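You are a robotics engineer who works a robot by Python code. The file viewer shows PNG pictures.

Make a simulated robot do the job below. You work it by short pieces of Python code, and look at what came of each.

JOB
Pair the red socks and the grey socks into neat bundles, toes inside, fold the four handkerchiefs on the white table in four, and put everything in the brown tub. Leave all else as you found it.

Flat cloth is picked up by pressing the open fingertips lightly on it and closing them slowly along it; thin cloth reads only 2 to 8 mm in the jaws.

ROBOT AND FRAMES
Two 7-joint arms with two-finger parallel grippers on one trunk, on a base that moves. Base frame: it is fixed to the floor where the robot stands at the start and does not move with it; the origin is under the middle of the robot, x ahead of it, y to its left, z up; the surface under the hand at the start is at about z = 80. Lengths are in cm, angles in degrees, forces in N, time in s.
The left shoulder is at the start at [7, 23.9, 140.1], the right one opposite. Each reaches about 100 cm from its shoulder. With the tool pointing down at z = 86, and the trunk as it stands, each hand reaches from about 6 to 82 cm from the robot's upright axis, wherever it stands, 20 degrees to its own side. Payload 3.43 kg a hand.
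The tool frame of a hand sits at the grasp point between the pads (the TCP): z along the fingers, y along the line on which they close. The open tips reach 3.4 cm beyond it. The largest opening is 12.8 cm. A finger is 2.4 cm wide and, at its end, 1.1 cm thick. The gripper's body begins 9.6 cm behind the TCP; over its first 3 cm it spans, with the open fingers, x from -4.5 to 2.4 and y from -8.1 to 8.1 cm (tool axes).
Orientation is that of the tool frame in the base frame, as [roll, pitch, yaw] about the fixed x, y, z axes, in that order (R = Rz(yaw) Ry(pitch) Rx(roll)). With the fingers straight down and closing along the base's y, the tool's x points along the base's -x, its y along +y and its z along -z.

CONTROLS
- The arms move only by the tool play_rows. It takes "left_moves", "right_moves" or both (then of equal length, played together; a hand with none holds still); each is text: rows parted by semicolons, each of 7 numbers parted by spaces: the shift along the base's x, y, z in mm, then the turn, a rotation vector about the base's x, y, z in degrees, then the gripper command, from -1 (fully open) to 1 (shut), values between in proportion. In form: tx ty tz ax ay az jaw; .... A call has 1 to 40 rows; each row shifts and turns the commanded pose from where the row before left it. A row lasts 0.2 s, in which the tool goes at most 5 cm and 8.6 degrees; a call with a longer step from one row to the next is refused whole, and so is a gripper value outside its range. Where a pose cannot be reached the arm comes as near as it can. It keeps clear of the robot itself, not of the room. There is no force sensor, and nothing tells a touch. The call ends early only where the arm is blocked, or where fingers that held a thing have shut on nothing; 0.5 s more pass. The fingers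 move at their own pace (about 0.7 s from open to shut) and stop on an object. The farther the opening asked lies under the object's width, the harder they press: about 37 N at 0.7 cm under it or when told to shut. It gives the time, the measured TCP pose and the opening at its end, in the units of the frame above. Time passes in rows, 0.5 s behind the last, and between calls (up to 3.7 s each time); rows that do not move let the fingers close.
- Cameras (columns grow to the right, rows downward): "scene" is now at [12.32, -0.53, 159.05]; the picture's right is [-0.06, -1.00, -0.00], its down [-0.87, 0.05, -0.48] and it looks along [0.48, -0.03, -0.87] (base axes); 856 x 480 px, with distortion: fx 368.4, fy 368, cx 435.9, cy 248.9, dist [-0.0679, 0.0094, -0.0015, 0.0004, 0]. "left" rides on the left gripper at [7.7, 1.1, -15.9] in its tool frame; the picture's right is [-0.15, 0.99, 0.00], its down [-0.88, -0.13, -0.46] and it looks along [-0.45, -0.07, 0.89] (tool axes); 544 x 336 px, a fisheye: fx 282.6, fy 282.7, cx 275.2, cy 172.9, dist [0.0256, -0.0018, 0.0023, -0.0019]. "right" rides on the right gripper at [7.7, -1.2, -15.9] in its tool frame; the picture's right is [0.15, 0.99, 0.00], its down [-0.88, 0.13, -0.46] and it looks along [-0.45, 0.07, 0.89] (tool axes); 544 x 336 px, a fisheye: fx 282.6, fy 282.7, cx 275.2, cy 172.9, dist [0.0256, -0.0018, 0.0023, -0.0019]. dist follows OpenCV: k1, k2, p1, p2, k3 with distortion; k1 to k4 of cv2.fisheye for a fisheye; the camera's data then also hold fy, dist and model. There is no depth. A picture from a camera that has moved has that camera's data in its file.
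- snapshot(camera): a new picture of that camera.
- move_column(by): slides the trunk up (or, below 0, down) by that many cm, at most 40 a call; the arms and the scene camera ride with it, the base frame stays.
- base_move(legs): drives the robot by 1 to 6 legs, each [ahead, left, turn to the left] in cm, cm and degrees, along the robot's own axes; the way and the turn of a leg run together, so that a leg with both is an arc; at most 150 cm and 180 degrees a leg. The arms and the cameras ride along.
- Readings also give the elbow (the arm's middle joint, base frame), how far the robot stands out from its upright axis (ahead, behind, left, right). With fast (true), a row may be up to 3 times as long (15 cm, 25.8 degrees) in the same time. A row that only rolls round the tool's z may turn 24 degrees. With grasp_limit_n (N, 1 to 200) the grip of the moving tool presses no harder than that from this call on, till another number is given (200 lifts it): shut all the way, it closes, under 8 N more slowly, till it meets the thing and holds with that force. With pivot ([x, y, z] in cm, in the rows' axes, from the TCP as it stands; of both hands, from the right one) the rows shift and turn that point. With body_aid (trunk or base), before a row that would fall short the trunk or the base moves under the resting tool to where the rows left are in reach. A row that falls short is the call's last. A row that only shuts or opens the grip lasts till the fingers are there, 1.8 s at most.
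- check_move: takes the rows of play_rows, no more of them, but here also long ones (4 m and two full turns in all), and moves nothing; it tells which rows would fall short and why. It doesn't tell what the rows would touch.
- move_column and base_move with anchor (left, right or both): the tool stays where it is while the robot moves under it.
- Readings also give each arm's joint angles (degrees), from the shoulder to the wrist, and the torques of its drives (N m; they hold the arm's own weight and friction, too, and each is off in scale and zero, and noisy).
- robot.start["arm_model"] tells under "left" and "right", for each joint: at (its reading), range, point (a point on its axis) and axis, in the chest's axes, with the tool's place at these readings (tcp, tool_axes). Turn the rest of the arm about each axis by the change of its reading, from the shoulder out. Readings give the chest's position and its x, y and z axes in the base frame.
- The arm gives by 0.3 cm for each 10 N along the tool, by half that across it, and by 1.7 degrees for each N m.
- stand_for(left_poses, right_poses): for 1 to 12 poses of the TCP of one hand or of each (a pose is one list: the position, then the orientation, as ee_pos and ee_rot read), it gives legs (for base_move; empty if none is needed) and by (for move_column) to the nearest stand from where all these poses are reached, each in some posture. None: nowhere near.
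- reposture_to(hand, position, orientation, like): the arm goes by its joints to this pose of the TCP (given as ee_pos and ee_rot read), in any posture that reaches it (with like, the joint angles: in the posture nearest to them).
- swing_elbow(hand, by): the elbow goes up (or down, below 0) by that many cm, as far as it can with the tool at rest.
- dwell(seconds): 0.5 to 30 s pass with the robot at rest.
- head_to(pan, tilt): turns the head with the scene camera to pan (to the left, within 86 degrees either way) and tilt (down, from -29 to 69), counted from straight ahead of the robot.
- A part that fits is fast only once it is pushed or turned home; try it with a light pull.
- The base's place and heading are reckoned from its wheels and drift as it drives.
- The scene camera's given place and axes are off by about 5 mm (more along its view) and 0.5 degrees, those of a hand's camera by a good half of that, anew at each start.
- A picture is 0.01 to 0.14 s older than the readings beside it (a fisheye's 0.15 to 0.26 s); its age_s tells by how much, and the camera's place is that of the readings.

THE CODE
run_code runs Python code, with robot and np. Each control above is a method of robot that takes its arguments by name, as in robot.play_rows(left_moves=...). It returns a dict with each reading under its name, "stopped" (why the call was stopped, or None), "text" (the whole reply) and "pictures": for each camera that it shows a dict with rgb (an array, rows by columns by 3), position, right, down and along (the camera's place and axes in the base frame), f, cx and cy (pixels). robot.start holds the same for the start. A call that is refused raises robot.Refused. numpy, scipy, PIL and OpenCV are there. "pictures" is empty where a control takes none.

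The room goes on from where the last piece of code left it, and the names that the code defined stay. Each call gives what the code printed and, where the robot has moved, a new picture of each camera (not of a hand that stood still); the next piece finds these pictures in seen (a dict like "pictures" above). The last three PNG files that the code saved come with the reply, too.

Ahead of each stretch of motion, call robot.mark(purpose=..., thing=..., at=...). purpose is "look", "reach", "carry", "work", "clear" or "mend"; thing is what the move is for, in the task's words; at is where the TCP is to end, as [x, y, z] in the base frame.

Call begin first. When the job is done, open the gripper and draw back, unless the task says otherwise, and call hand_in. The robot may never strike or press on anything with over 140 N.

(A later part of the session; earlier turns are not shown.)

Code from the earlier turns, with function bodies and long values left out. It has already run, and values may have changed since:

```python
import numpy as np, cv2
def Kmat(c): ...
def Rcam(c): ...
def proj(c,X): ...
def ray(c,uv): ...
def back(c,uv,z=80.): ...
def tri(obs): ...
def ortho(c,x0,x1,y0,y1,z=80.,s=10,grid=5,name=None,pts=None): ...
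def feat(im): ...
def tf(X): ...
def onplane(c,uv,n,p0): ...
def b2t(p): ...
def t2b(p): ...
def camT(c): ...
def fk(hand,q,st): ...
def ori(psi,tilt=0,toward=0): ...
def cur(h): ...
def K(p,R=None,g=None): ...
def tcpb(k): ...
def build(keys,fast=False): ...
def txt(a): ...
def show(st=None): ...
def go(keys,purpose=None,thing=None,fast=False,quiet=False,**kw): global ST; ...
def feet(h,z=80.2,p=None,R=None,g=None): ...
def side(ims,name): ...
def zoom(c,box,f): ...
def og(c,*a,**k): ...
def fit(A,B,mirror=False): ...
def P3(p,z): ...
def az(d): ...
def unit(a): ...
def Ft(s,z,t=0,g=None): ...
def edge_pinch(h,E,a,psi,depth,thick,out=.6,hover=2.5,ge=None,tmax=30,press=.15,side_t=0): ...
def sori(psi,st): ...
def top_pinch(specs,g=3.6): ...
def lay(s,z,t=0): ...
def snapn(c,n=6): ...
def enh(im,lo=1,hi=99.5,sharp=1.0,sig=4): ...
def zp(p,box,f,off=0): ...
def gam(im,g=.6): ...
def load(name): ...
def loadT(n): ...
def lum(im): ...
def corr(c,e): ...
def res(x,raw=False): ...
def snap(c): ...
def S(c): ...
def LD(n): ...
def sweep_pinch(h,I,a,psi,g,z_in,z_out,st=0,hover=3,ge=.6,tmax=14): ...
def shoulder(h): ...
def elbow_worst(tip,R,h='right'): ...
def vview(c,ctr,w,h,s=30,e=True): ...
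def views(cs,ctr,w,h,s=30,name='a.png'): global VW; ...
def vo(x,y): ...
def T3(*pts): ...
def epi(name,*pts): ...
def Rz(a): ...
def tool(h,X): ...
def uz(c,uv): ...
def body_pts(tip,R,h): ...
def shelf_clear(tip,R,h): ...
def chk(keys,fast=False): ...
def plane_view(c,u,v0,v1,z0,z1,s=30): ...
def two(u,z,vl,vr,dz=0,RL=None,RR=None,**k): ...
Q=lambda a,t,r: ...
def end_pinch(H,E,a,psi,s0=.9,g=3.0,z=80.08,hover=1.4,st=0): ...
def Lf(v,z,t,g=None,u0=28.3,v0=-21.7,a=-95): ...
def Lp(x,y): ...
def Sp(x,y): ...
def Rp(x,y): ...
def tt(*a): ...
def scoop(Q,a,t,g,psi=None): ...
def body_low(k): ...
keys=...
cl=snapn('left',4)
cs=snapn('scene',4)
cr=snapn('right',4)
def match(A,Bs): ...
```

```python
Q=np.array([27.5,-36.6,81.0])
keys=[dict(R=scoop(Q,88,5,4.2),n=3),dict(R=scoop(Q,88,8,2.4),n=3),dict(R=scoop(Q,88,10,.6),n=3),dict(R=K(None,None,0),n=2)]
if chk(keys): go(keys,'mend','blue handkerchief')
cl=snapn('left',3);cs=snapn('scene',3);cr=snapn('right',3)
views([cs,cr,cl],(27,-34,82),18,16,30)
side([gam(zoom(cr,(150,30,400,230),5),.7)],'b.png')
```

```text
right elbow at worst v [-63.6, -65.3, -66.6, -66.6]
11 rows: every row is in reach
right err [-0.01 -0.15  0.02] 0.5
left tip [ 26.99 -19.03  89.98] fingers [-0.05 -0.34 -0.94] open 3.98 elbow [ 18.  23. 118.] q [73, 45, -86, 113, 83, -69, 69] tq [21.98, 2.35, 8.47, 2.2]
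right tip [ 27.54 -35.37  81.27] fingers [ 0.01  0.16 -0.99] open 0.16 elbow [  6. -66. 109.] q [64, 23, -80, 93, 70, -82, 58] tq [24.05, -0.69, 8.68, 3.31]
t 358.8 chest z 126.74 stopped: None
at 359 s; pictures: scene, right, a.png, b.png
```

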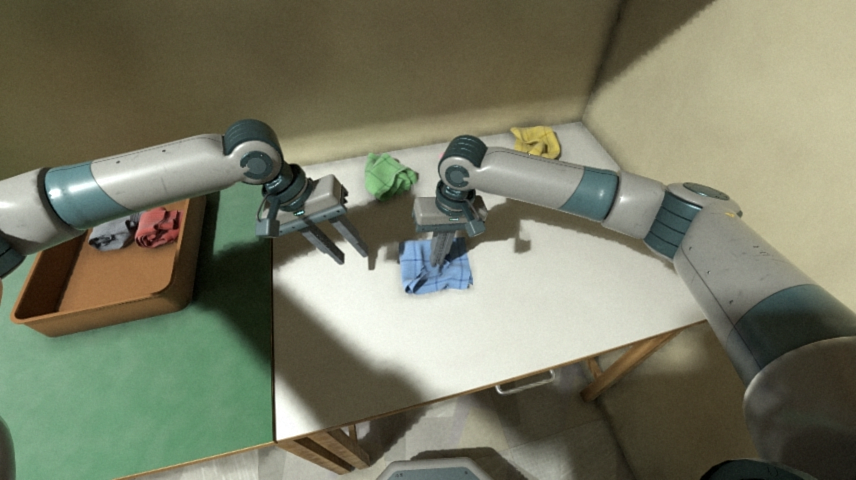

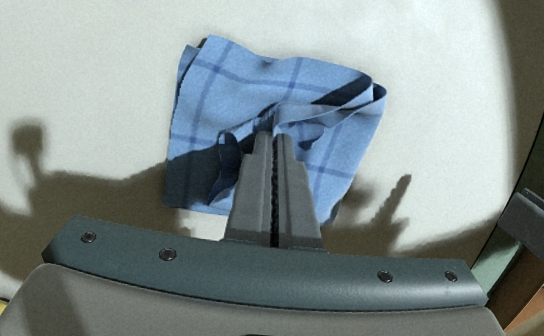

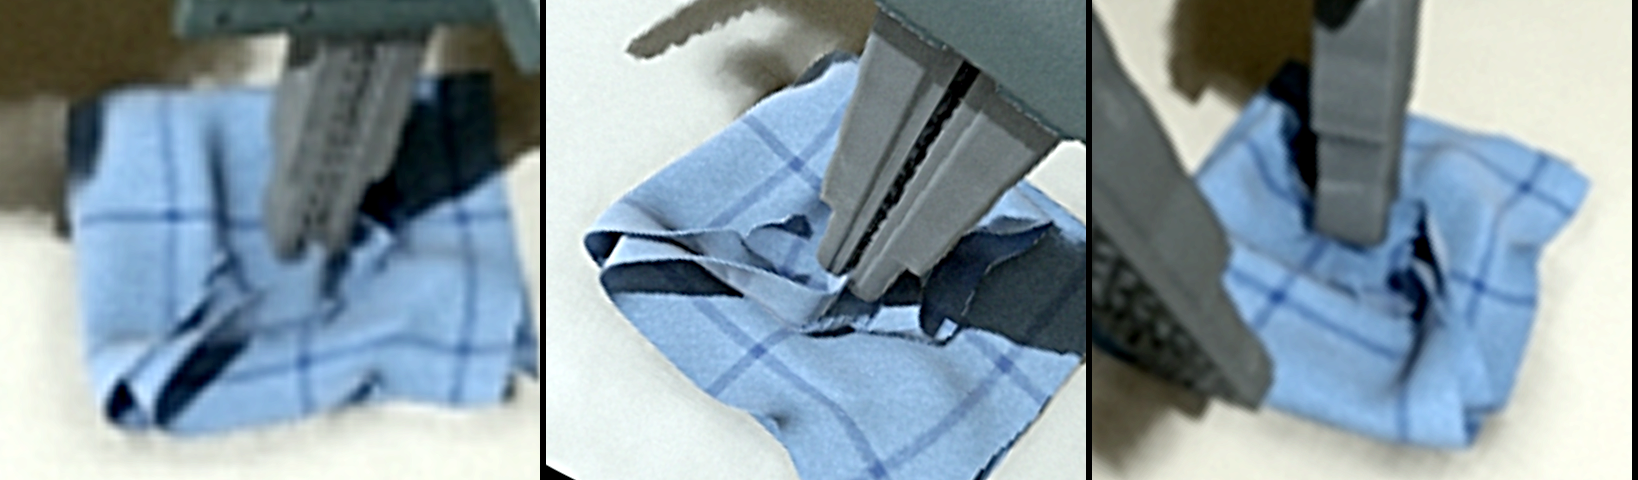

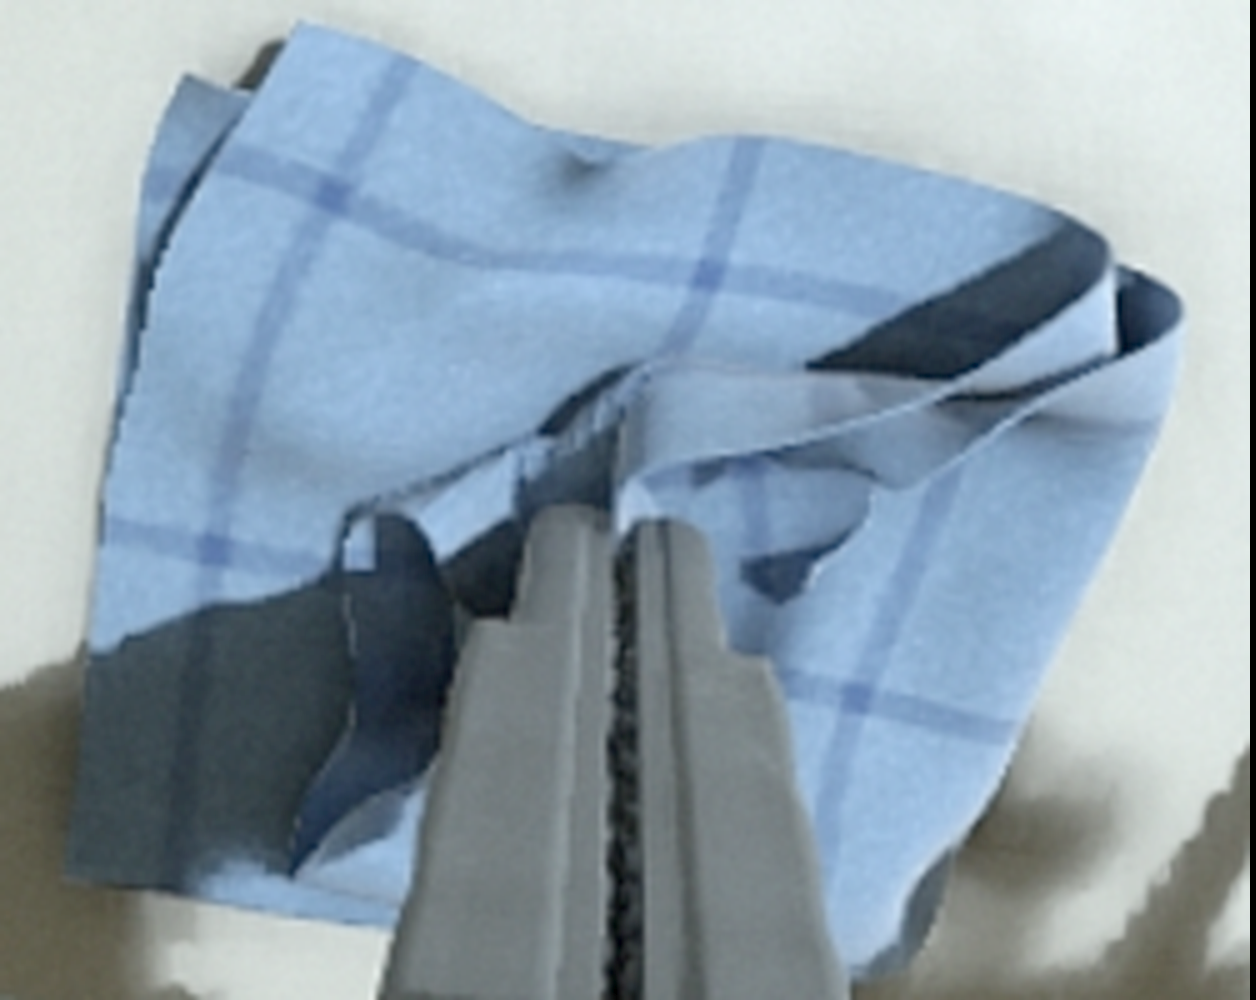

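```python
keys=[dict(R=K((26.5,-35.6,84.2),ori(-15,10,70)),v=1.2),dict(R=K((23.3,-37.0,85.5),ori(-55,20,20)),v=1.2)]
if chk(keys): go(keys,'mend','blue handkerchief')
cl=snapn('left',3);cs=snapn('scene',3);cr=snapn('right',3)
views([cs,cr,cl],(27,-34,82),20,18,27)
side([gam(zoom(cr,(130,20,420,240),4),.7)],'b.png')
```

```text
right elbow at worst v [-68.3, -72.0]
9 rows: every row is in reach
right err [-0.02  0.04 -0.03] 0.3
left tip [ 27.   -19.04  89.98] fingers [-0.05 -0.34 -0.94] open 3.98 elbow [ 18.  23. 118.] q [73, 45, -86, 113, 84, -69, 69] tq [22.89, 1.95, 9.05, 1.43]
right tip [ 23.28 -36.96  85.47] fingers [ 0.33  0.12 -0.94] open 0.16 elbow [  0. -70. 106.] q [55, 30, -74, 120, 47, -89, 124] tq [20.5, 0.02, 7.94, 4.45]
t 361.1 chest z 126.67 stopped: None
at 361 s; pictures: scene, right, a.png, b.png
```

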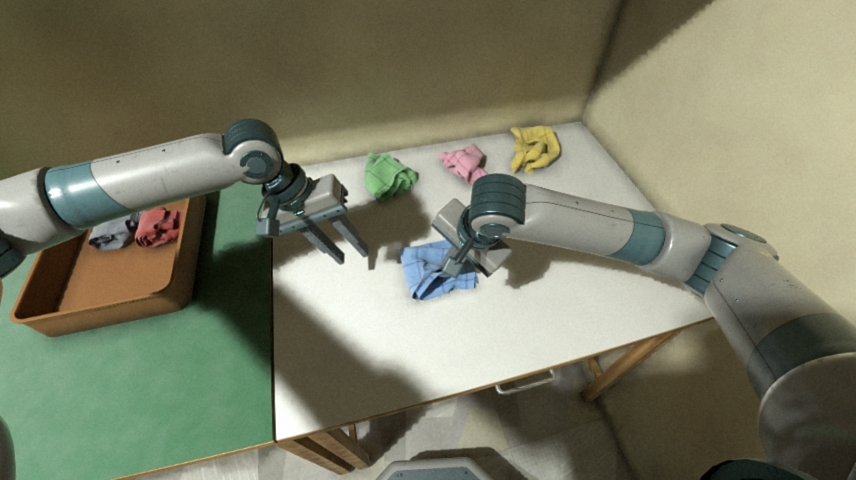

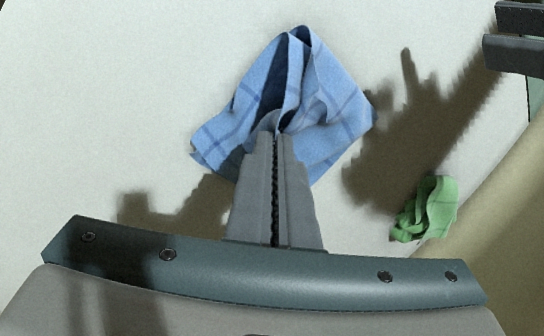

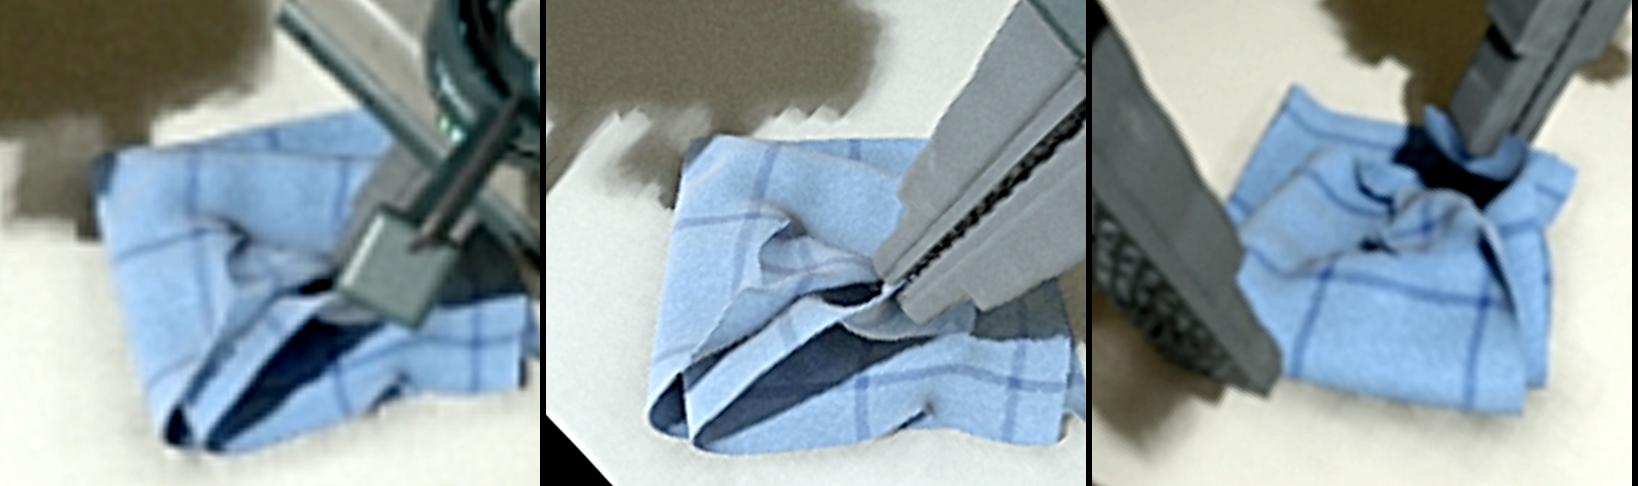

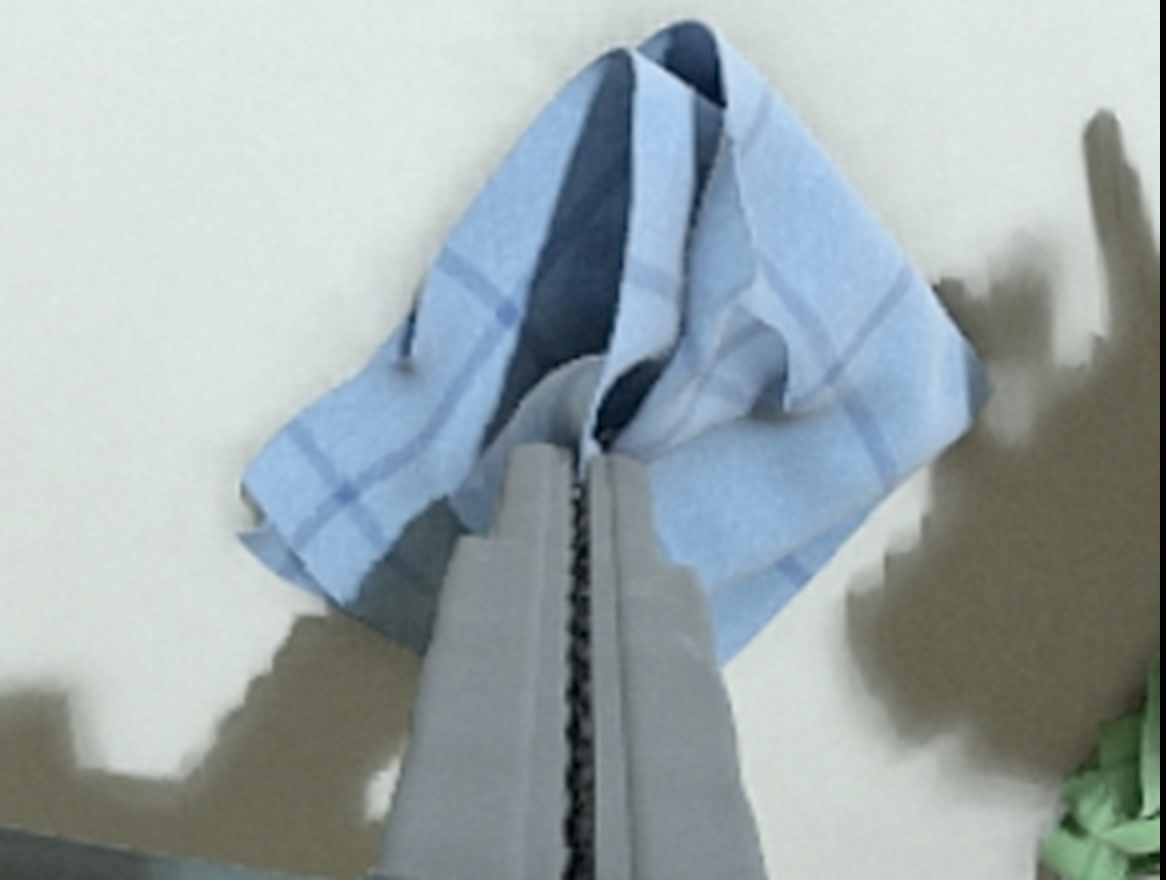

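```python
cl=snapn('left',8);cs=snapn('scene',8);cr=snapn('right',8)
views([cs,cr,cl],(27,-33.5,82.5),10,10,54)
side([enh(zoom(cr,(265,40,365,150),10))],'b.png')
```

```text
at 361 s; pictures: a.png, b.png
```

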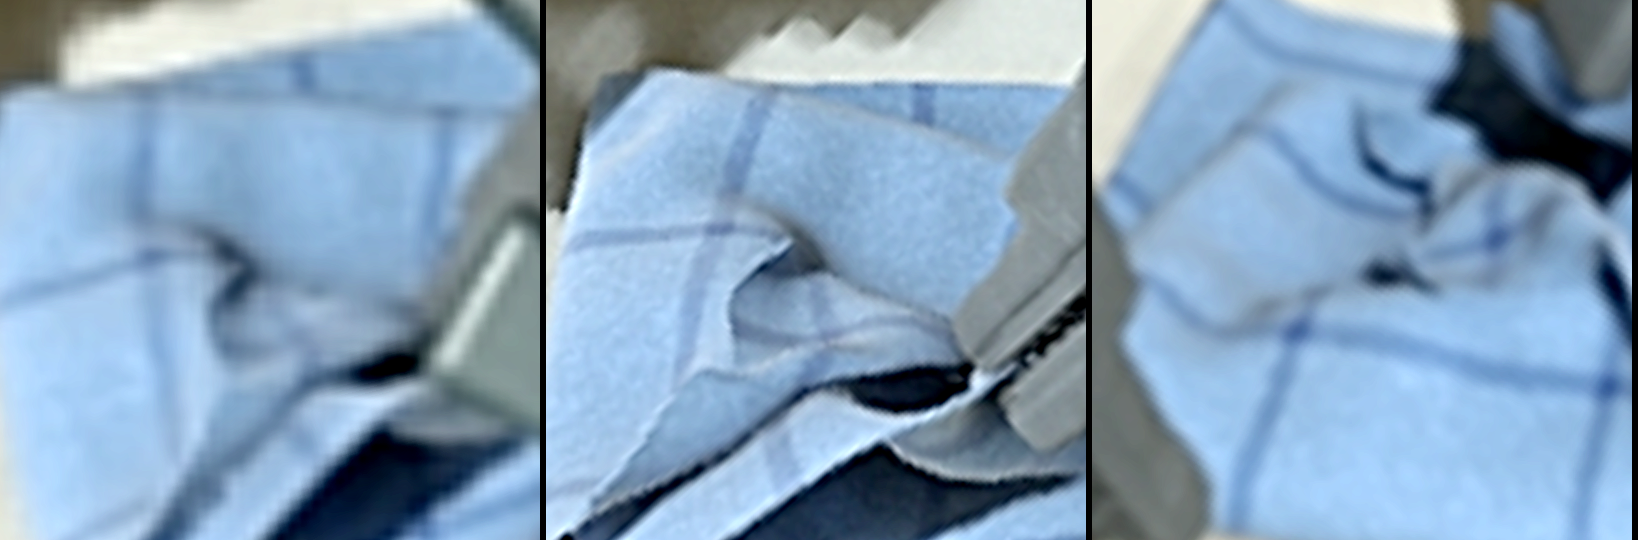

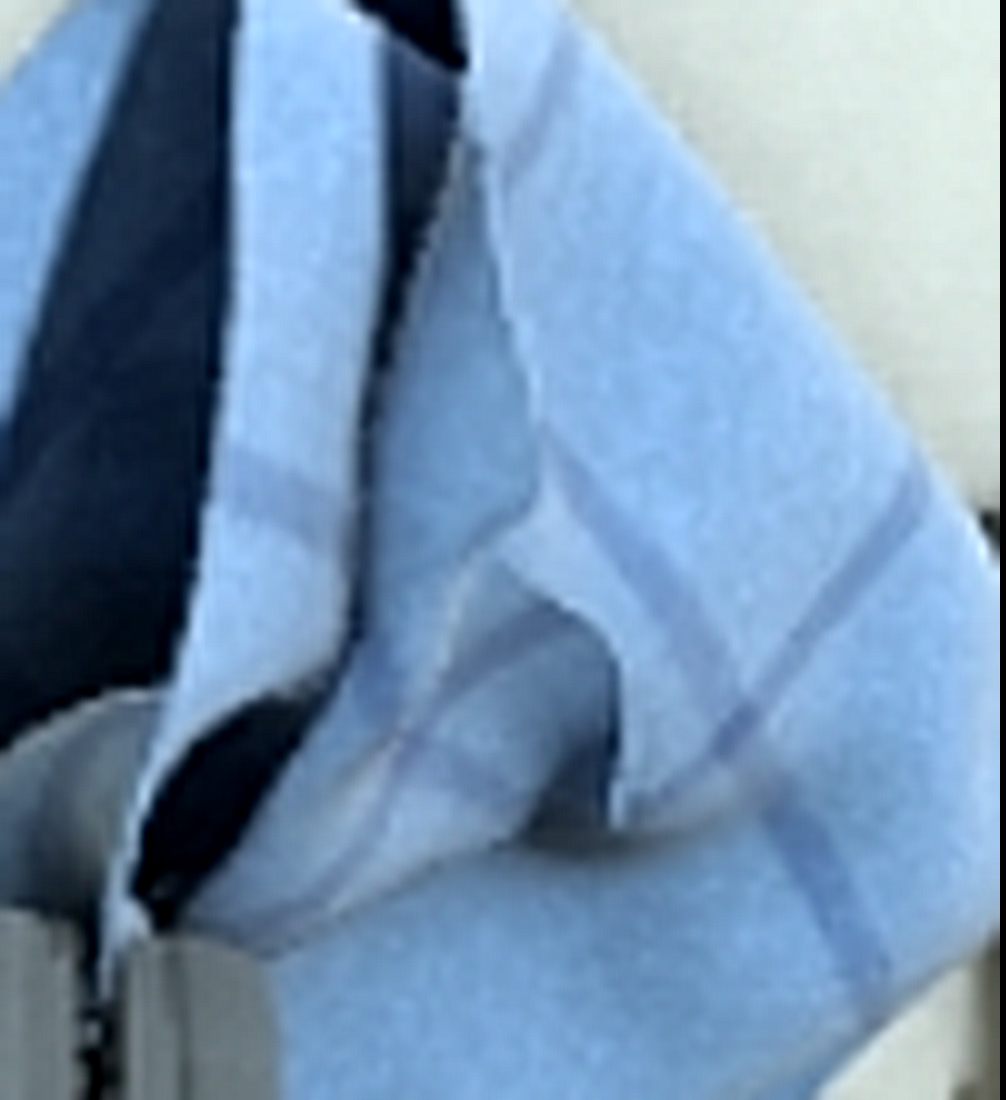

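```python
T3((822,335),(1495,238))
T3((715,230),(1297,325),(152,258))
T3((790,242),(1372,262),(238,262))
T3((700,372),(1545,283))
T3((905,322),(1500,175))
```

```text
[ 24.6 -33.6  83.9] [0.3, 0.2]
[ 27.6 -31.5  82.8] [1.0, 0.6, 0.7]
[ 26.7 -32.9  83.5] [2.2, 0.7, 0.6]
[ 23.3 -31.8  84.9] [0.9, 0.6]
[ 24.8 -35.   84.1] [0.2, 0.1]
at 361 s; pictures: none, as the robot has not moved
```

```python
keys=[dict(R=K((23,-38,97),ori(-60,20,30)),L=K((25,-18,94),ori(35,40,-95),4)),dict(R=K((21,-41,118),ori(-60,20,45)),L=K((22,-24,100),ori(90,70,-90),4))]
if chk(keys): go(keys,'mend','blue handkerchief',who='right')
ST=robot.dwell(seconds=1.0)
cl=snapn('left',3);cs=snapn('scene',3);cr=snapn('right',3)
views([cs,cl,cr],(21,-41,101),22,40,22)
```

```text
right shelf clearance 5.5
right elbow at worst v [-74.5, -77.1]
14 rows: every row is in reach
left err [ 0.12  0.04 -0.05] 0.3
right err [ 0.11  0.01 -0.  ] 0.5
left tip [ 22.12 -23.96  99.95] fingers [ 0.   -0.94 -0.34] open 3.98 elbow [  9.  32. 114.] q [54, 60, -75, 123, 112, -23, 130] tq [16.68, 8.65, 8.35, 3.39]
right tip [ 21.11 -40.99 118.  ] fingers [ 0.24  0.25 -0.94] open 0.16 elbow [  4. -75. 127.] q [88, 36, -58, 120, 95, -100, 132] tq [22.97, -0.96, 8.01, -1.42]
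t 364.6 chest z 126.89 stopped: None
at 368 s; pictures: scene, right, left, a.png
```

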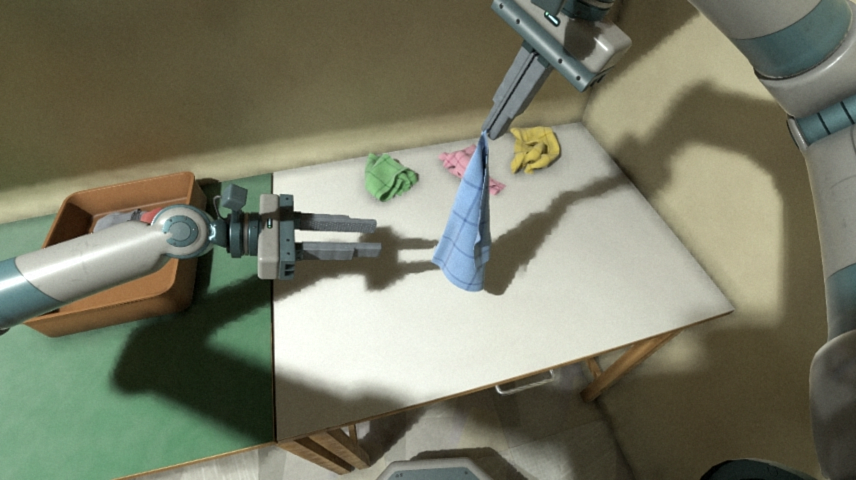

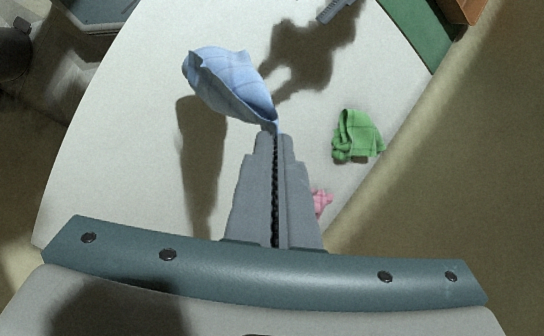

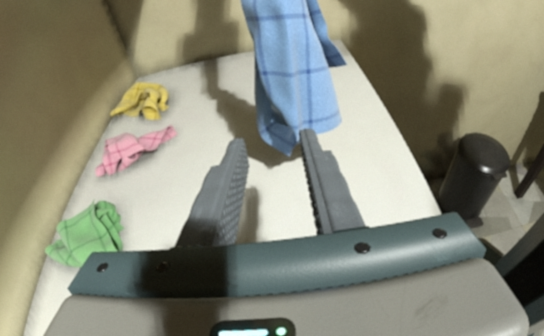

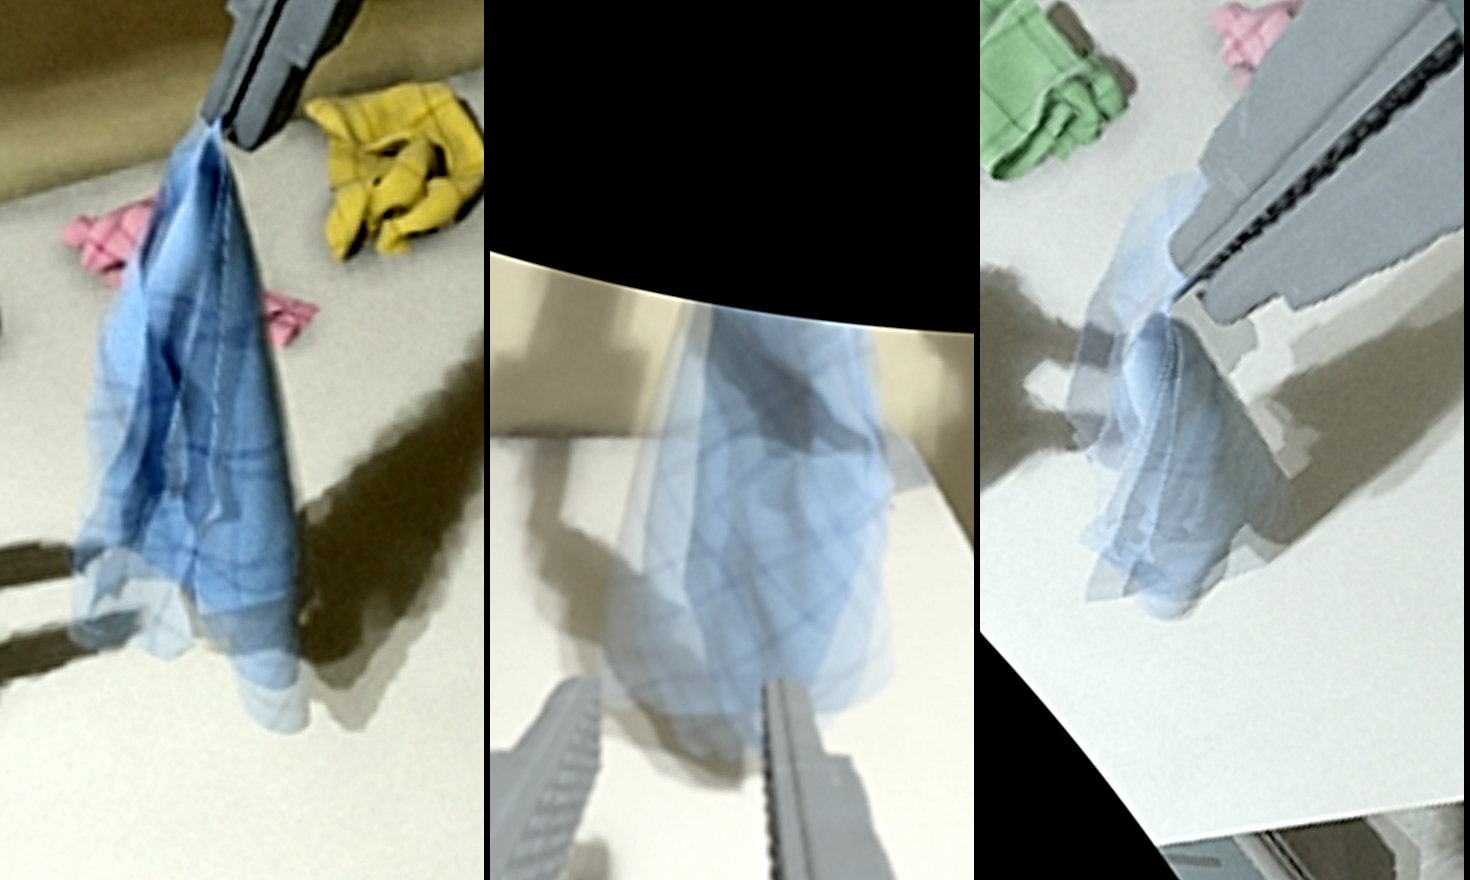

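```python
ST=robot.dwell(seconds=1.5)
cl=snap('left');cs=snap('scene');cr=snap('right')
views([cs,cl,cr],(21,-41,101),22,40,22)
```

```text
at 372 s; pictures: scene, a.png
```

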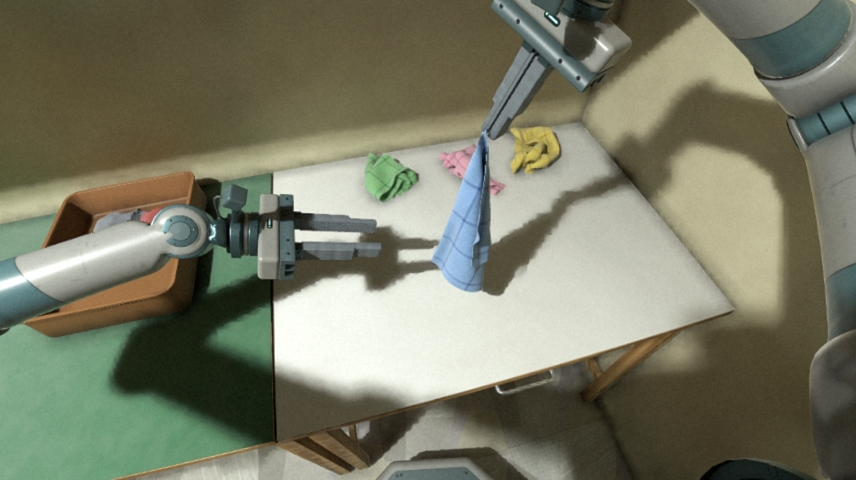

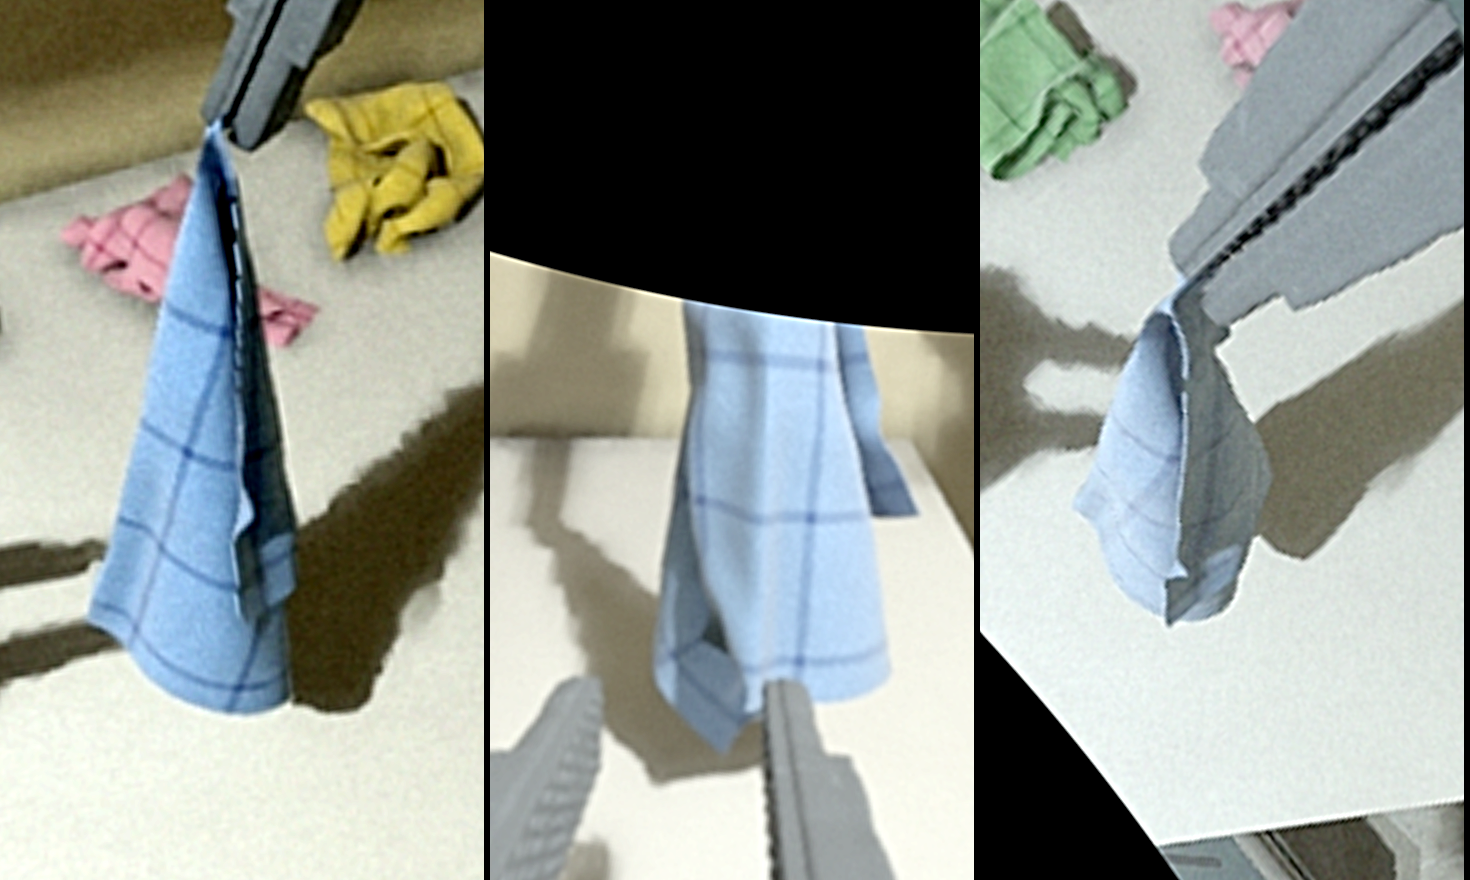

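```python
A=T3((88,620),(750,715),(1075,508))
B=T3((245,618),(917,515),(1168,622))
T3((135,641),(800,661))
T3((163,547),(812,518))
T3((238,688),(885,652))
T3((117,521),(690,498))
T3((140,422),(692,355))
print(np.linalg.norm(A-cur('right')[0]),np.linalg.norm(B-cur('right')[0]))
side([enh(zoom(cl,(230,0,370,170),6)),enh(zoom(cs,(420,190,510,305),9))],'b.png')
```

```text
[ 20.3 -32.7  92.7] [0.7, 0.8, 0.7]
[ 13.3 -37.5  99. ] [0.2, 1.0, 0.6]
[ 18.  -34.1  93.8] [1.9, 2.8]
[ 17.8 -35.7  99.8] [0.1, 0.1]
[ 14.1 -37.5  92.1] [0.8, 1.1]
[ 21.6 -34.9 100. ] [8.5, 13.4]
[ 21.6 -36.3 105.4] [7.6, 11.8]
26.668997438119167 20.784058074345243
at 372 s; pictures: b.png
```

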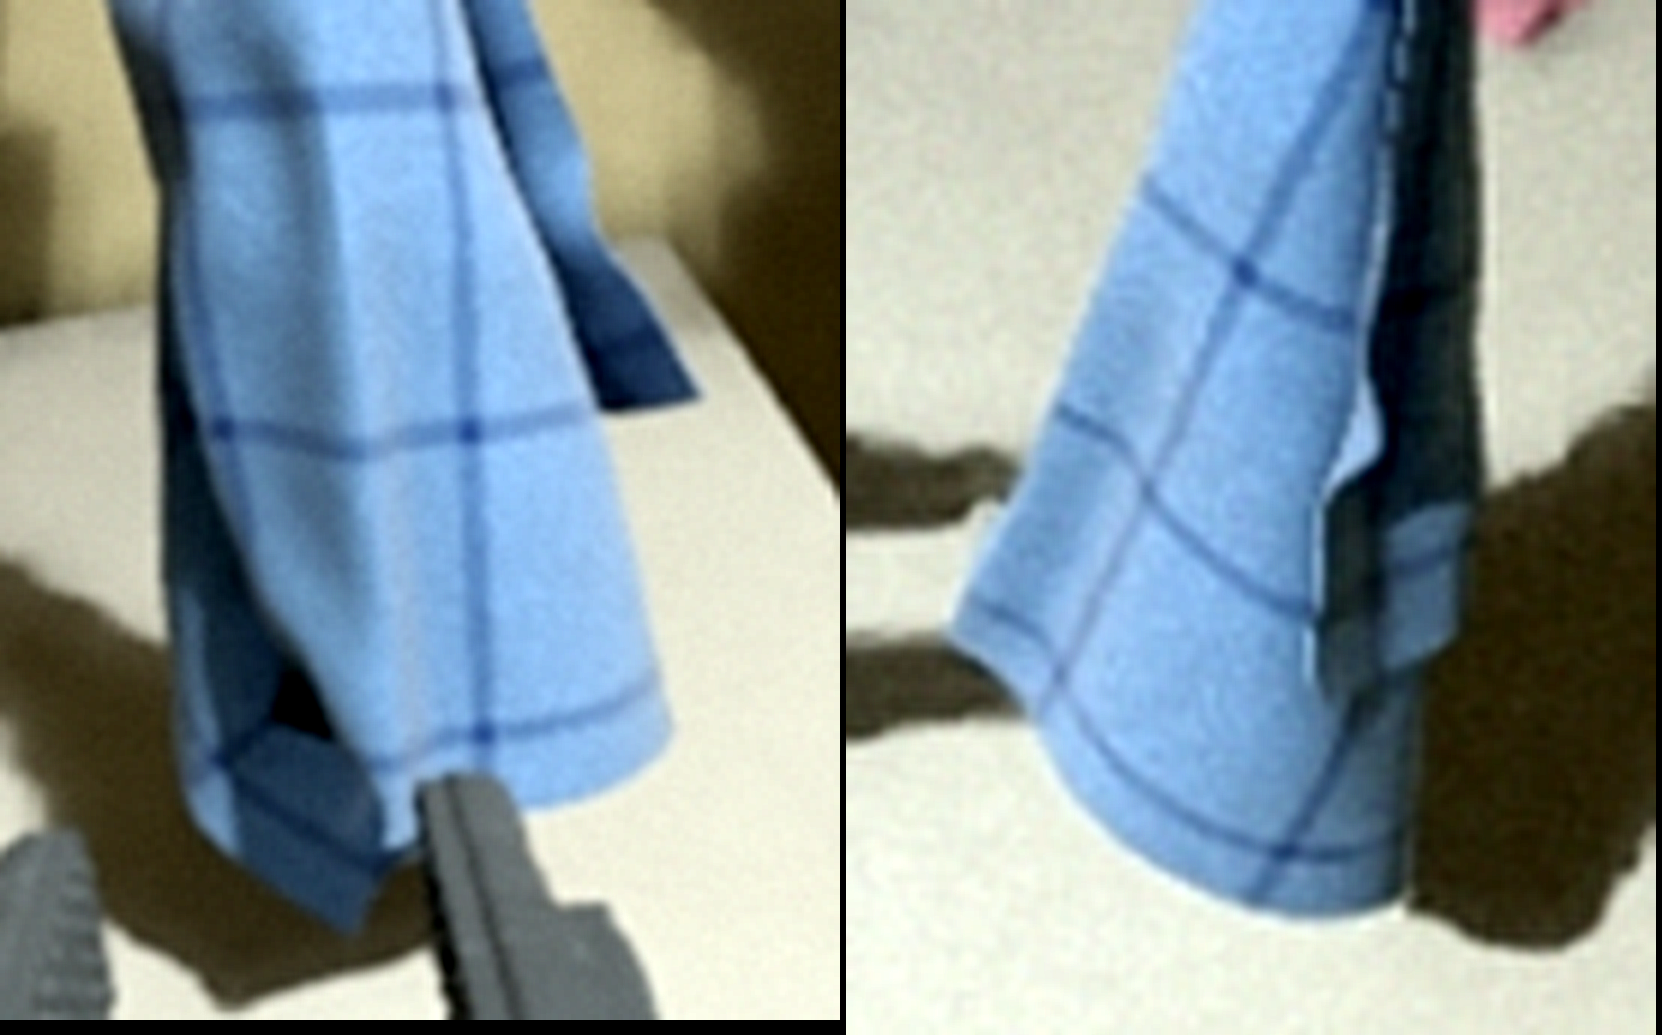

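```python
cl=snapn('left',5);cs=snapn('scene',5);cr=snapn('right',5)
views([cs,cl,cr],(14.5,-38.5,100.5),10,14,54)
print(robot.start['arm_model']['left'])
```

```text
{'at': [78.47, 25.08, -91.35, 95.81, 78.8, -84.9, 71.49], 'range': [[-66.0, 170.0], [-23.0, 147.0], [-147.0, 147.0], [2.0, 144.0], [-164.0, 164.0], [-115.0, 115.0], [-172.0, 172.0]], 'point': [[6.49, 16.45, 0.05], [6.49, 24.07, 0.04], [17.9, 29.51, -2.25], [45.88, 39.26, -7.94], [52.33, 30.17, -9.49], [59.63, 8.57, -11.48], [59.66, 8.57, -16.98]], 'axis': [[0.0, -1.0, 0.0009], [0.1963, 0.0009, 0.9805], [-0.8881, -0.4237, 0.1782], [-0.2061, 0.0205, -0.9783], [-0.3188, 0.9438, 0.087], [-0.9476, -0.3196, -0.0056], [-0.0059, -0.0001, 1.0]], 'slides': [False, False, False, False, False, False, False], 'tcp': [59.77, 8.57, -35.08], 'tool_axes': [[-1.0, -0.0023, -0.0059], [-0.0023, 1.0, 0.0], [0.0059, 0.0001, -1.0]]}
at 372 s; pictures: a.png
```

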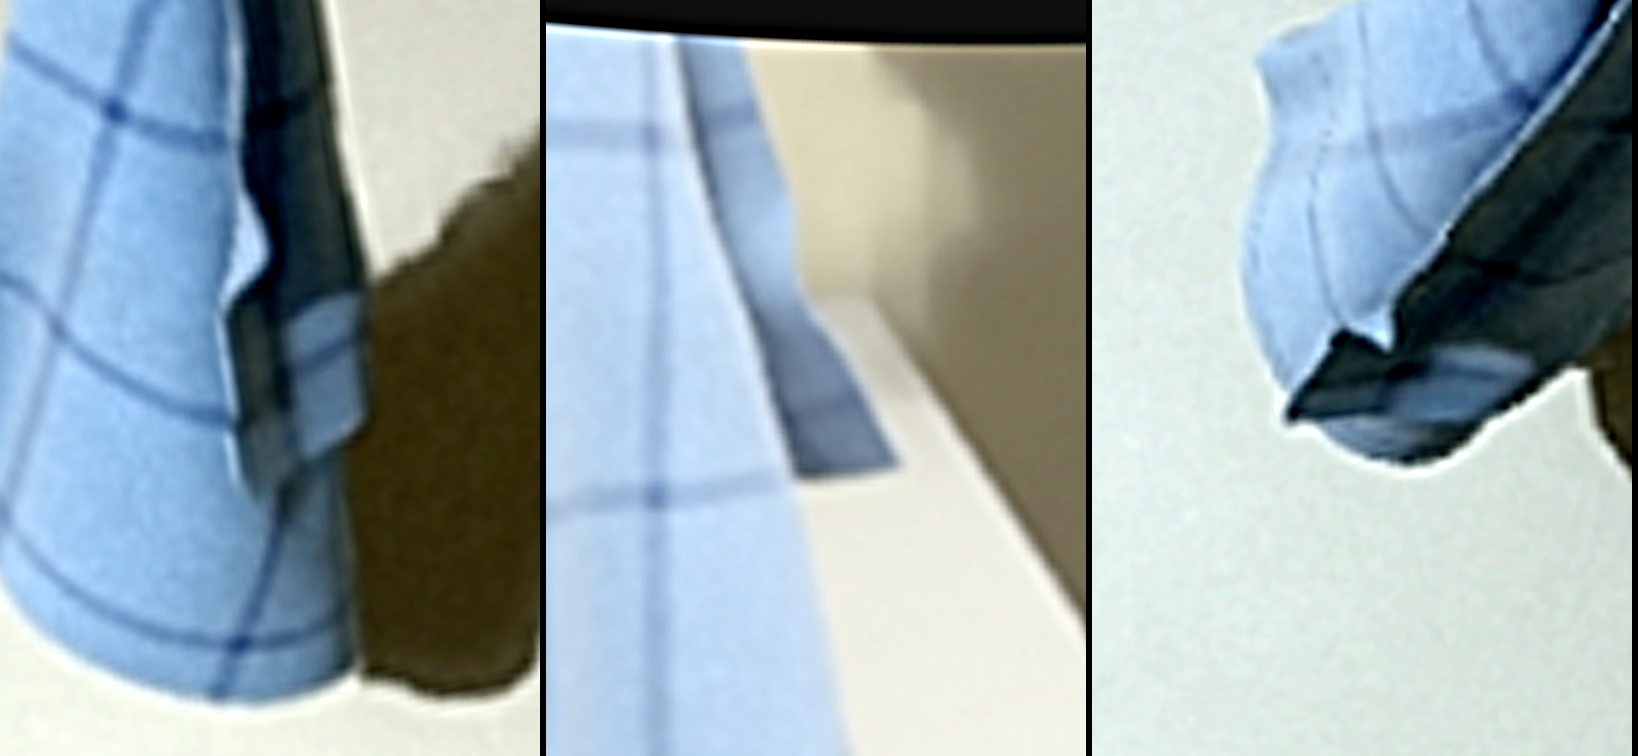

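```python
B=T3((262,503),(902,465),(1288,420))
T3((232,305),(845,345),(1335,338))
T3((268,258),(808,295),(1392,347))
T3((285,370),(1400,372))
T3((268,113),(1500,272))
T3((243,150),(750,112),(1445,238))
T3((245,640),(1400,440))
T3((113,110),(655,130),(1370,140))
T3((58,322),(657,496),(1315,190))
```

```text
[ 13.1 -37.6  99. ] [0.6, 0.4, 0.9]
[ 14.7 -37.8 101.9] [3.8, 6.3, 1.0]
[ 15.  -38.7 102.5] [3.3, 5.0, 0.5]
[ 15.  -39.   99.8] [0.0, 0.1]
[ 16.9 -39.7 104.9] [0.8, 1.1]
[ 16.1 -38.7 105.5] [1.6, 4.4, 6.1]
[ 14.7 -38.9  90.8] [4.5, 5.2]
[ 17.5 -37.  105.8] [0.7, 0.5, 0.8]
[ 17.7 -35.8  99.8] [1.7, 1.5, 3.1]
at 372 s; pictures: none, as the robot has not moved
```

```python
kR=K((22,-42,118),ori(-93,22,35))
keys=[dict(R=kR,L=K((14.5,-26,102),ori(108,72,-72),3.0),n=10)]
if chk(keys): go(keys,'reach','blue handkerchief',who='left')
ST=robot.dwell(seconds=2.5)
```

```text
right shelf clearance 5.7
right elbow at worst v [-77.6]
10 rows: left hand would fall short: row 9, 10 (row 9: joint 4, 7 at its end (1 is at the shoulder); short by 0.5 cm and 1.0 degrees; the last pose is in reach with the trunk moved by 5.0 cm; with body_aid the robot looks for a place from which the rows are in reach)
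at 375 s; pictures: scene
```

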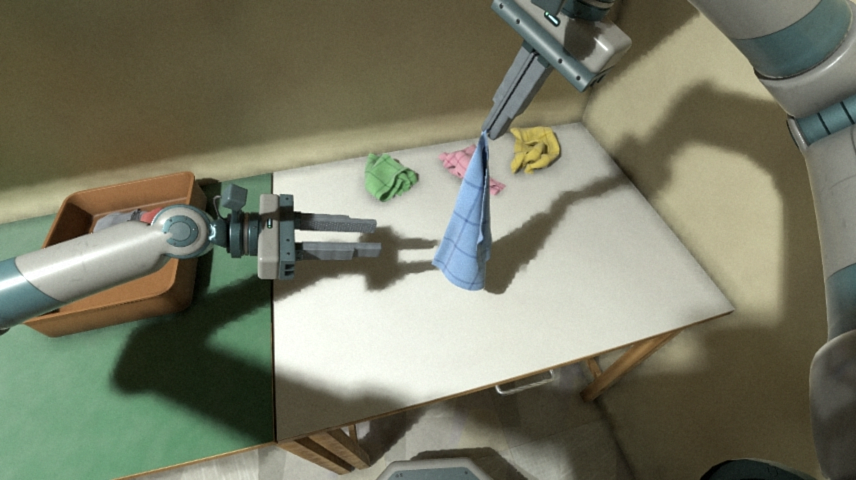

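```python
cl=snapn('left',2);cs=snapn('scene',2);cr=snapn('right',2)
views([cs,cl,cr],(18,-36,100.5),16,20,34)
```

```text
at 375 s; pictures: a.png
```

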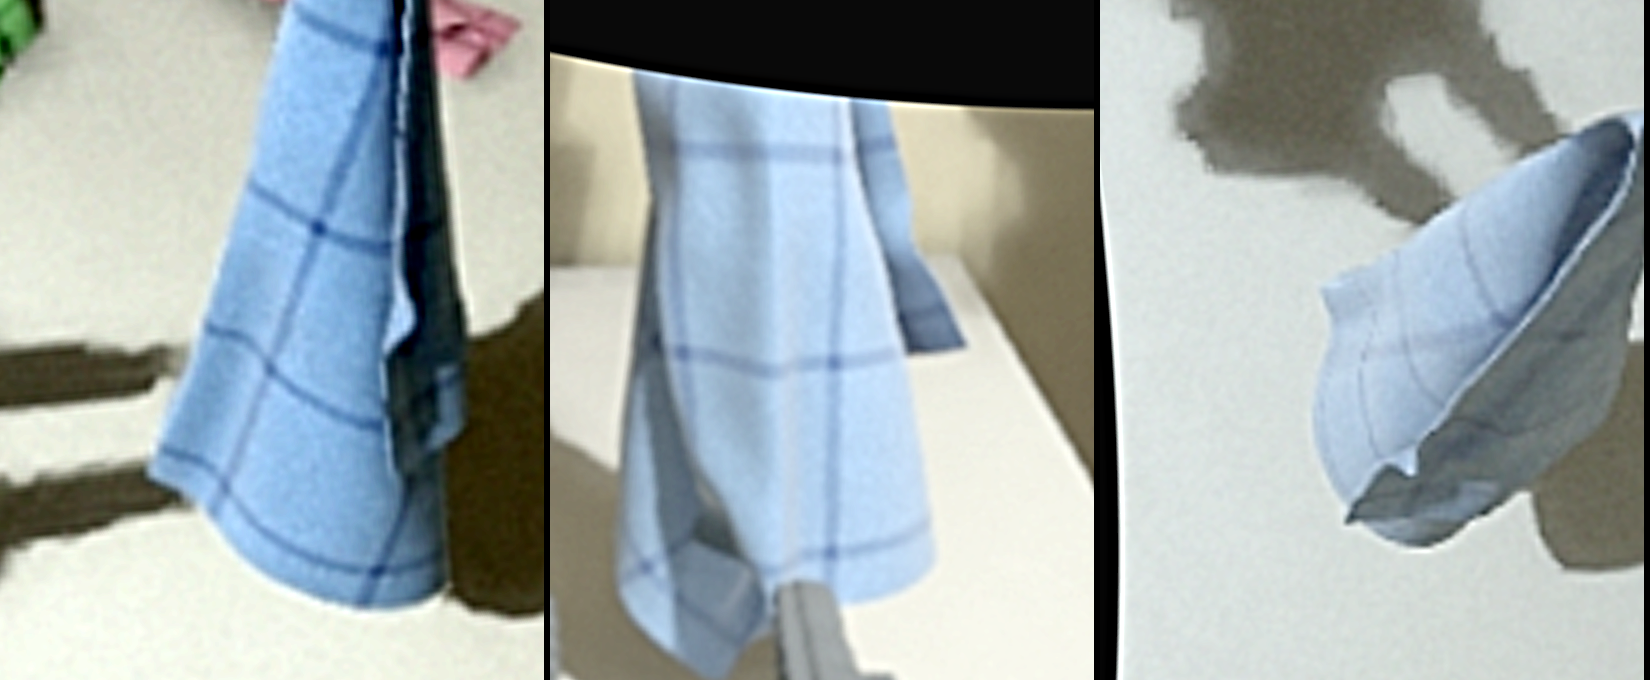

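```python
for ru,az_,t in [(27,-75,72),(27,-80,65),(28,-80,55),(28,-75,80)]:
    kR=K((ru,-44,118),ori(-95,32,25))
    keys=[dict(R=kR,L=K((ru-7,-28,102.5),ori(az_+180,t,az_),3.0),n=10)]
    print(ru,az_,t,chk(keys))
```

```text
right shelf clearance 5.5
right elbow at worst v [-79.1]
10 rows: every row is in reach
27 -75 72 True
right shelf clearance 5.5
right elbow at worst v [-79.1]
10 rows: every row is in reach
27 -80 65 True
right shelf clearance 4.8
right elbow at worst v [-78.8]
10 rows: every row is in reach
28 -80 55 True
right shelf clearance 4.8
right elbow at worst v [-78.8]
10 rows: every row is in reach
28 -75 80 True
at 375 s; pictures: scene
```

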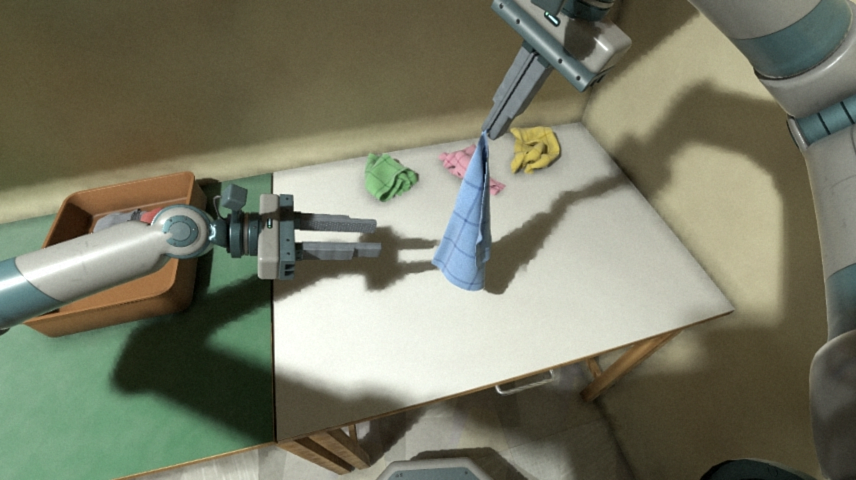

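```python
keys=[dict(R=K((26.5,-44,118),ori(-95,24,15)),L=K((19.5,-28.5,102.5),ori(105,72,-75),3.0),n=10)]
if chk(keys):
    go(keys,'reach','blue handkerchief',who='left')
    ST=robot.dwell(seconds=2.0)
```

```text
right shelf clearance 4.1
right elbow at worst v [-76.4]
10 rows: every row is in reach
left err [-0.09 -0.08  0.06] 0.4
right err [-0.01 -0.07 -0.04] 0.5
left tip [ 19.41 -28.58 102.56] fingers [ 0.24 -0.92 -0.31] open 3.08 elbow [-1. 21. 93.] q [16, 34, -26, 138, 58, -55, 173] tq [11.71, 7.14, 4.43, 5.51]
right tip [ 26.49 -44.07 117.96] fingers [ 0.4   0.1  -0.91] open 0.16 elbow [  4. -75. 128.] q [89, 35, -61, 118, 82, -102, 162] tq [23.66, -1.69, 7.85, -1.06]
t 377.4 chest z 126.69 stopped: None
at 380 s; pictures: scene, right, left
```

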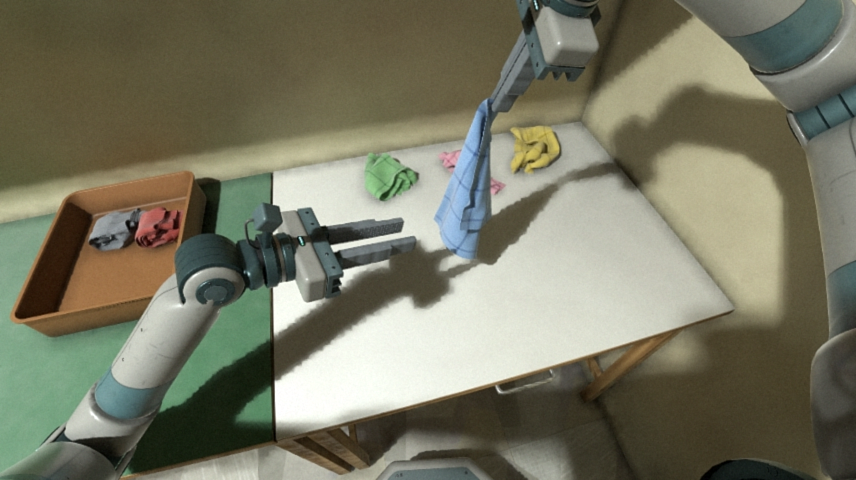

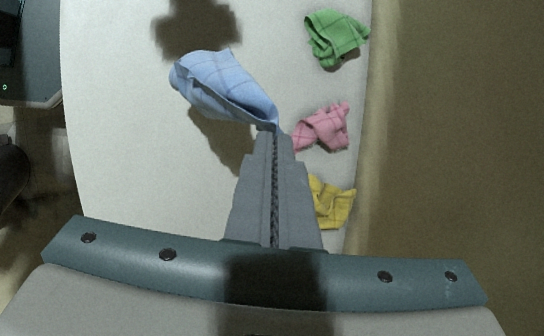

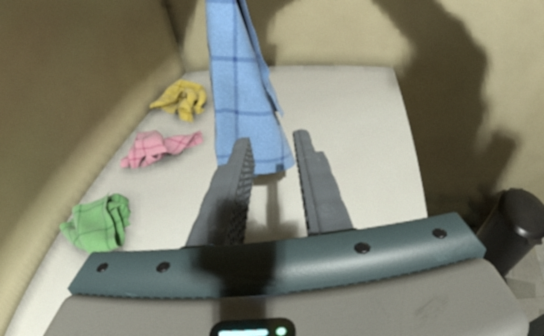

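```python
cl=snapn('left',2);cs=snapn('scene',2);cr=snapn('right',2)
views([cs,cl,cr],(22,-39,100.5),14,18,38)
```

```text
at 380 s; pictures: a.png
```

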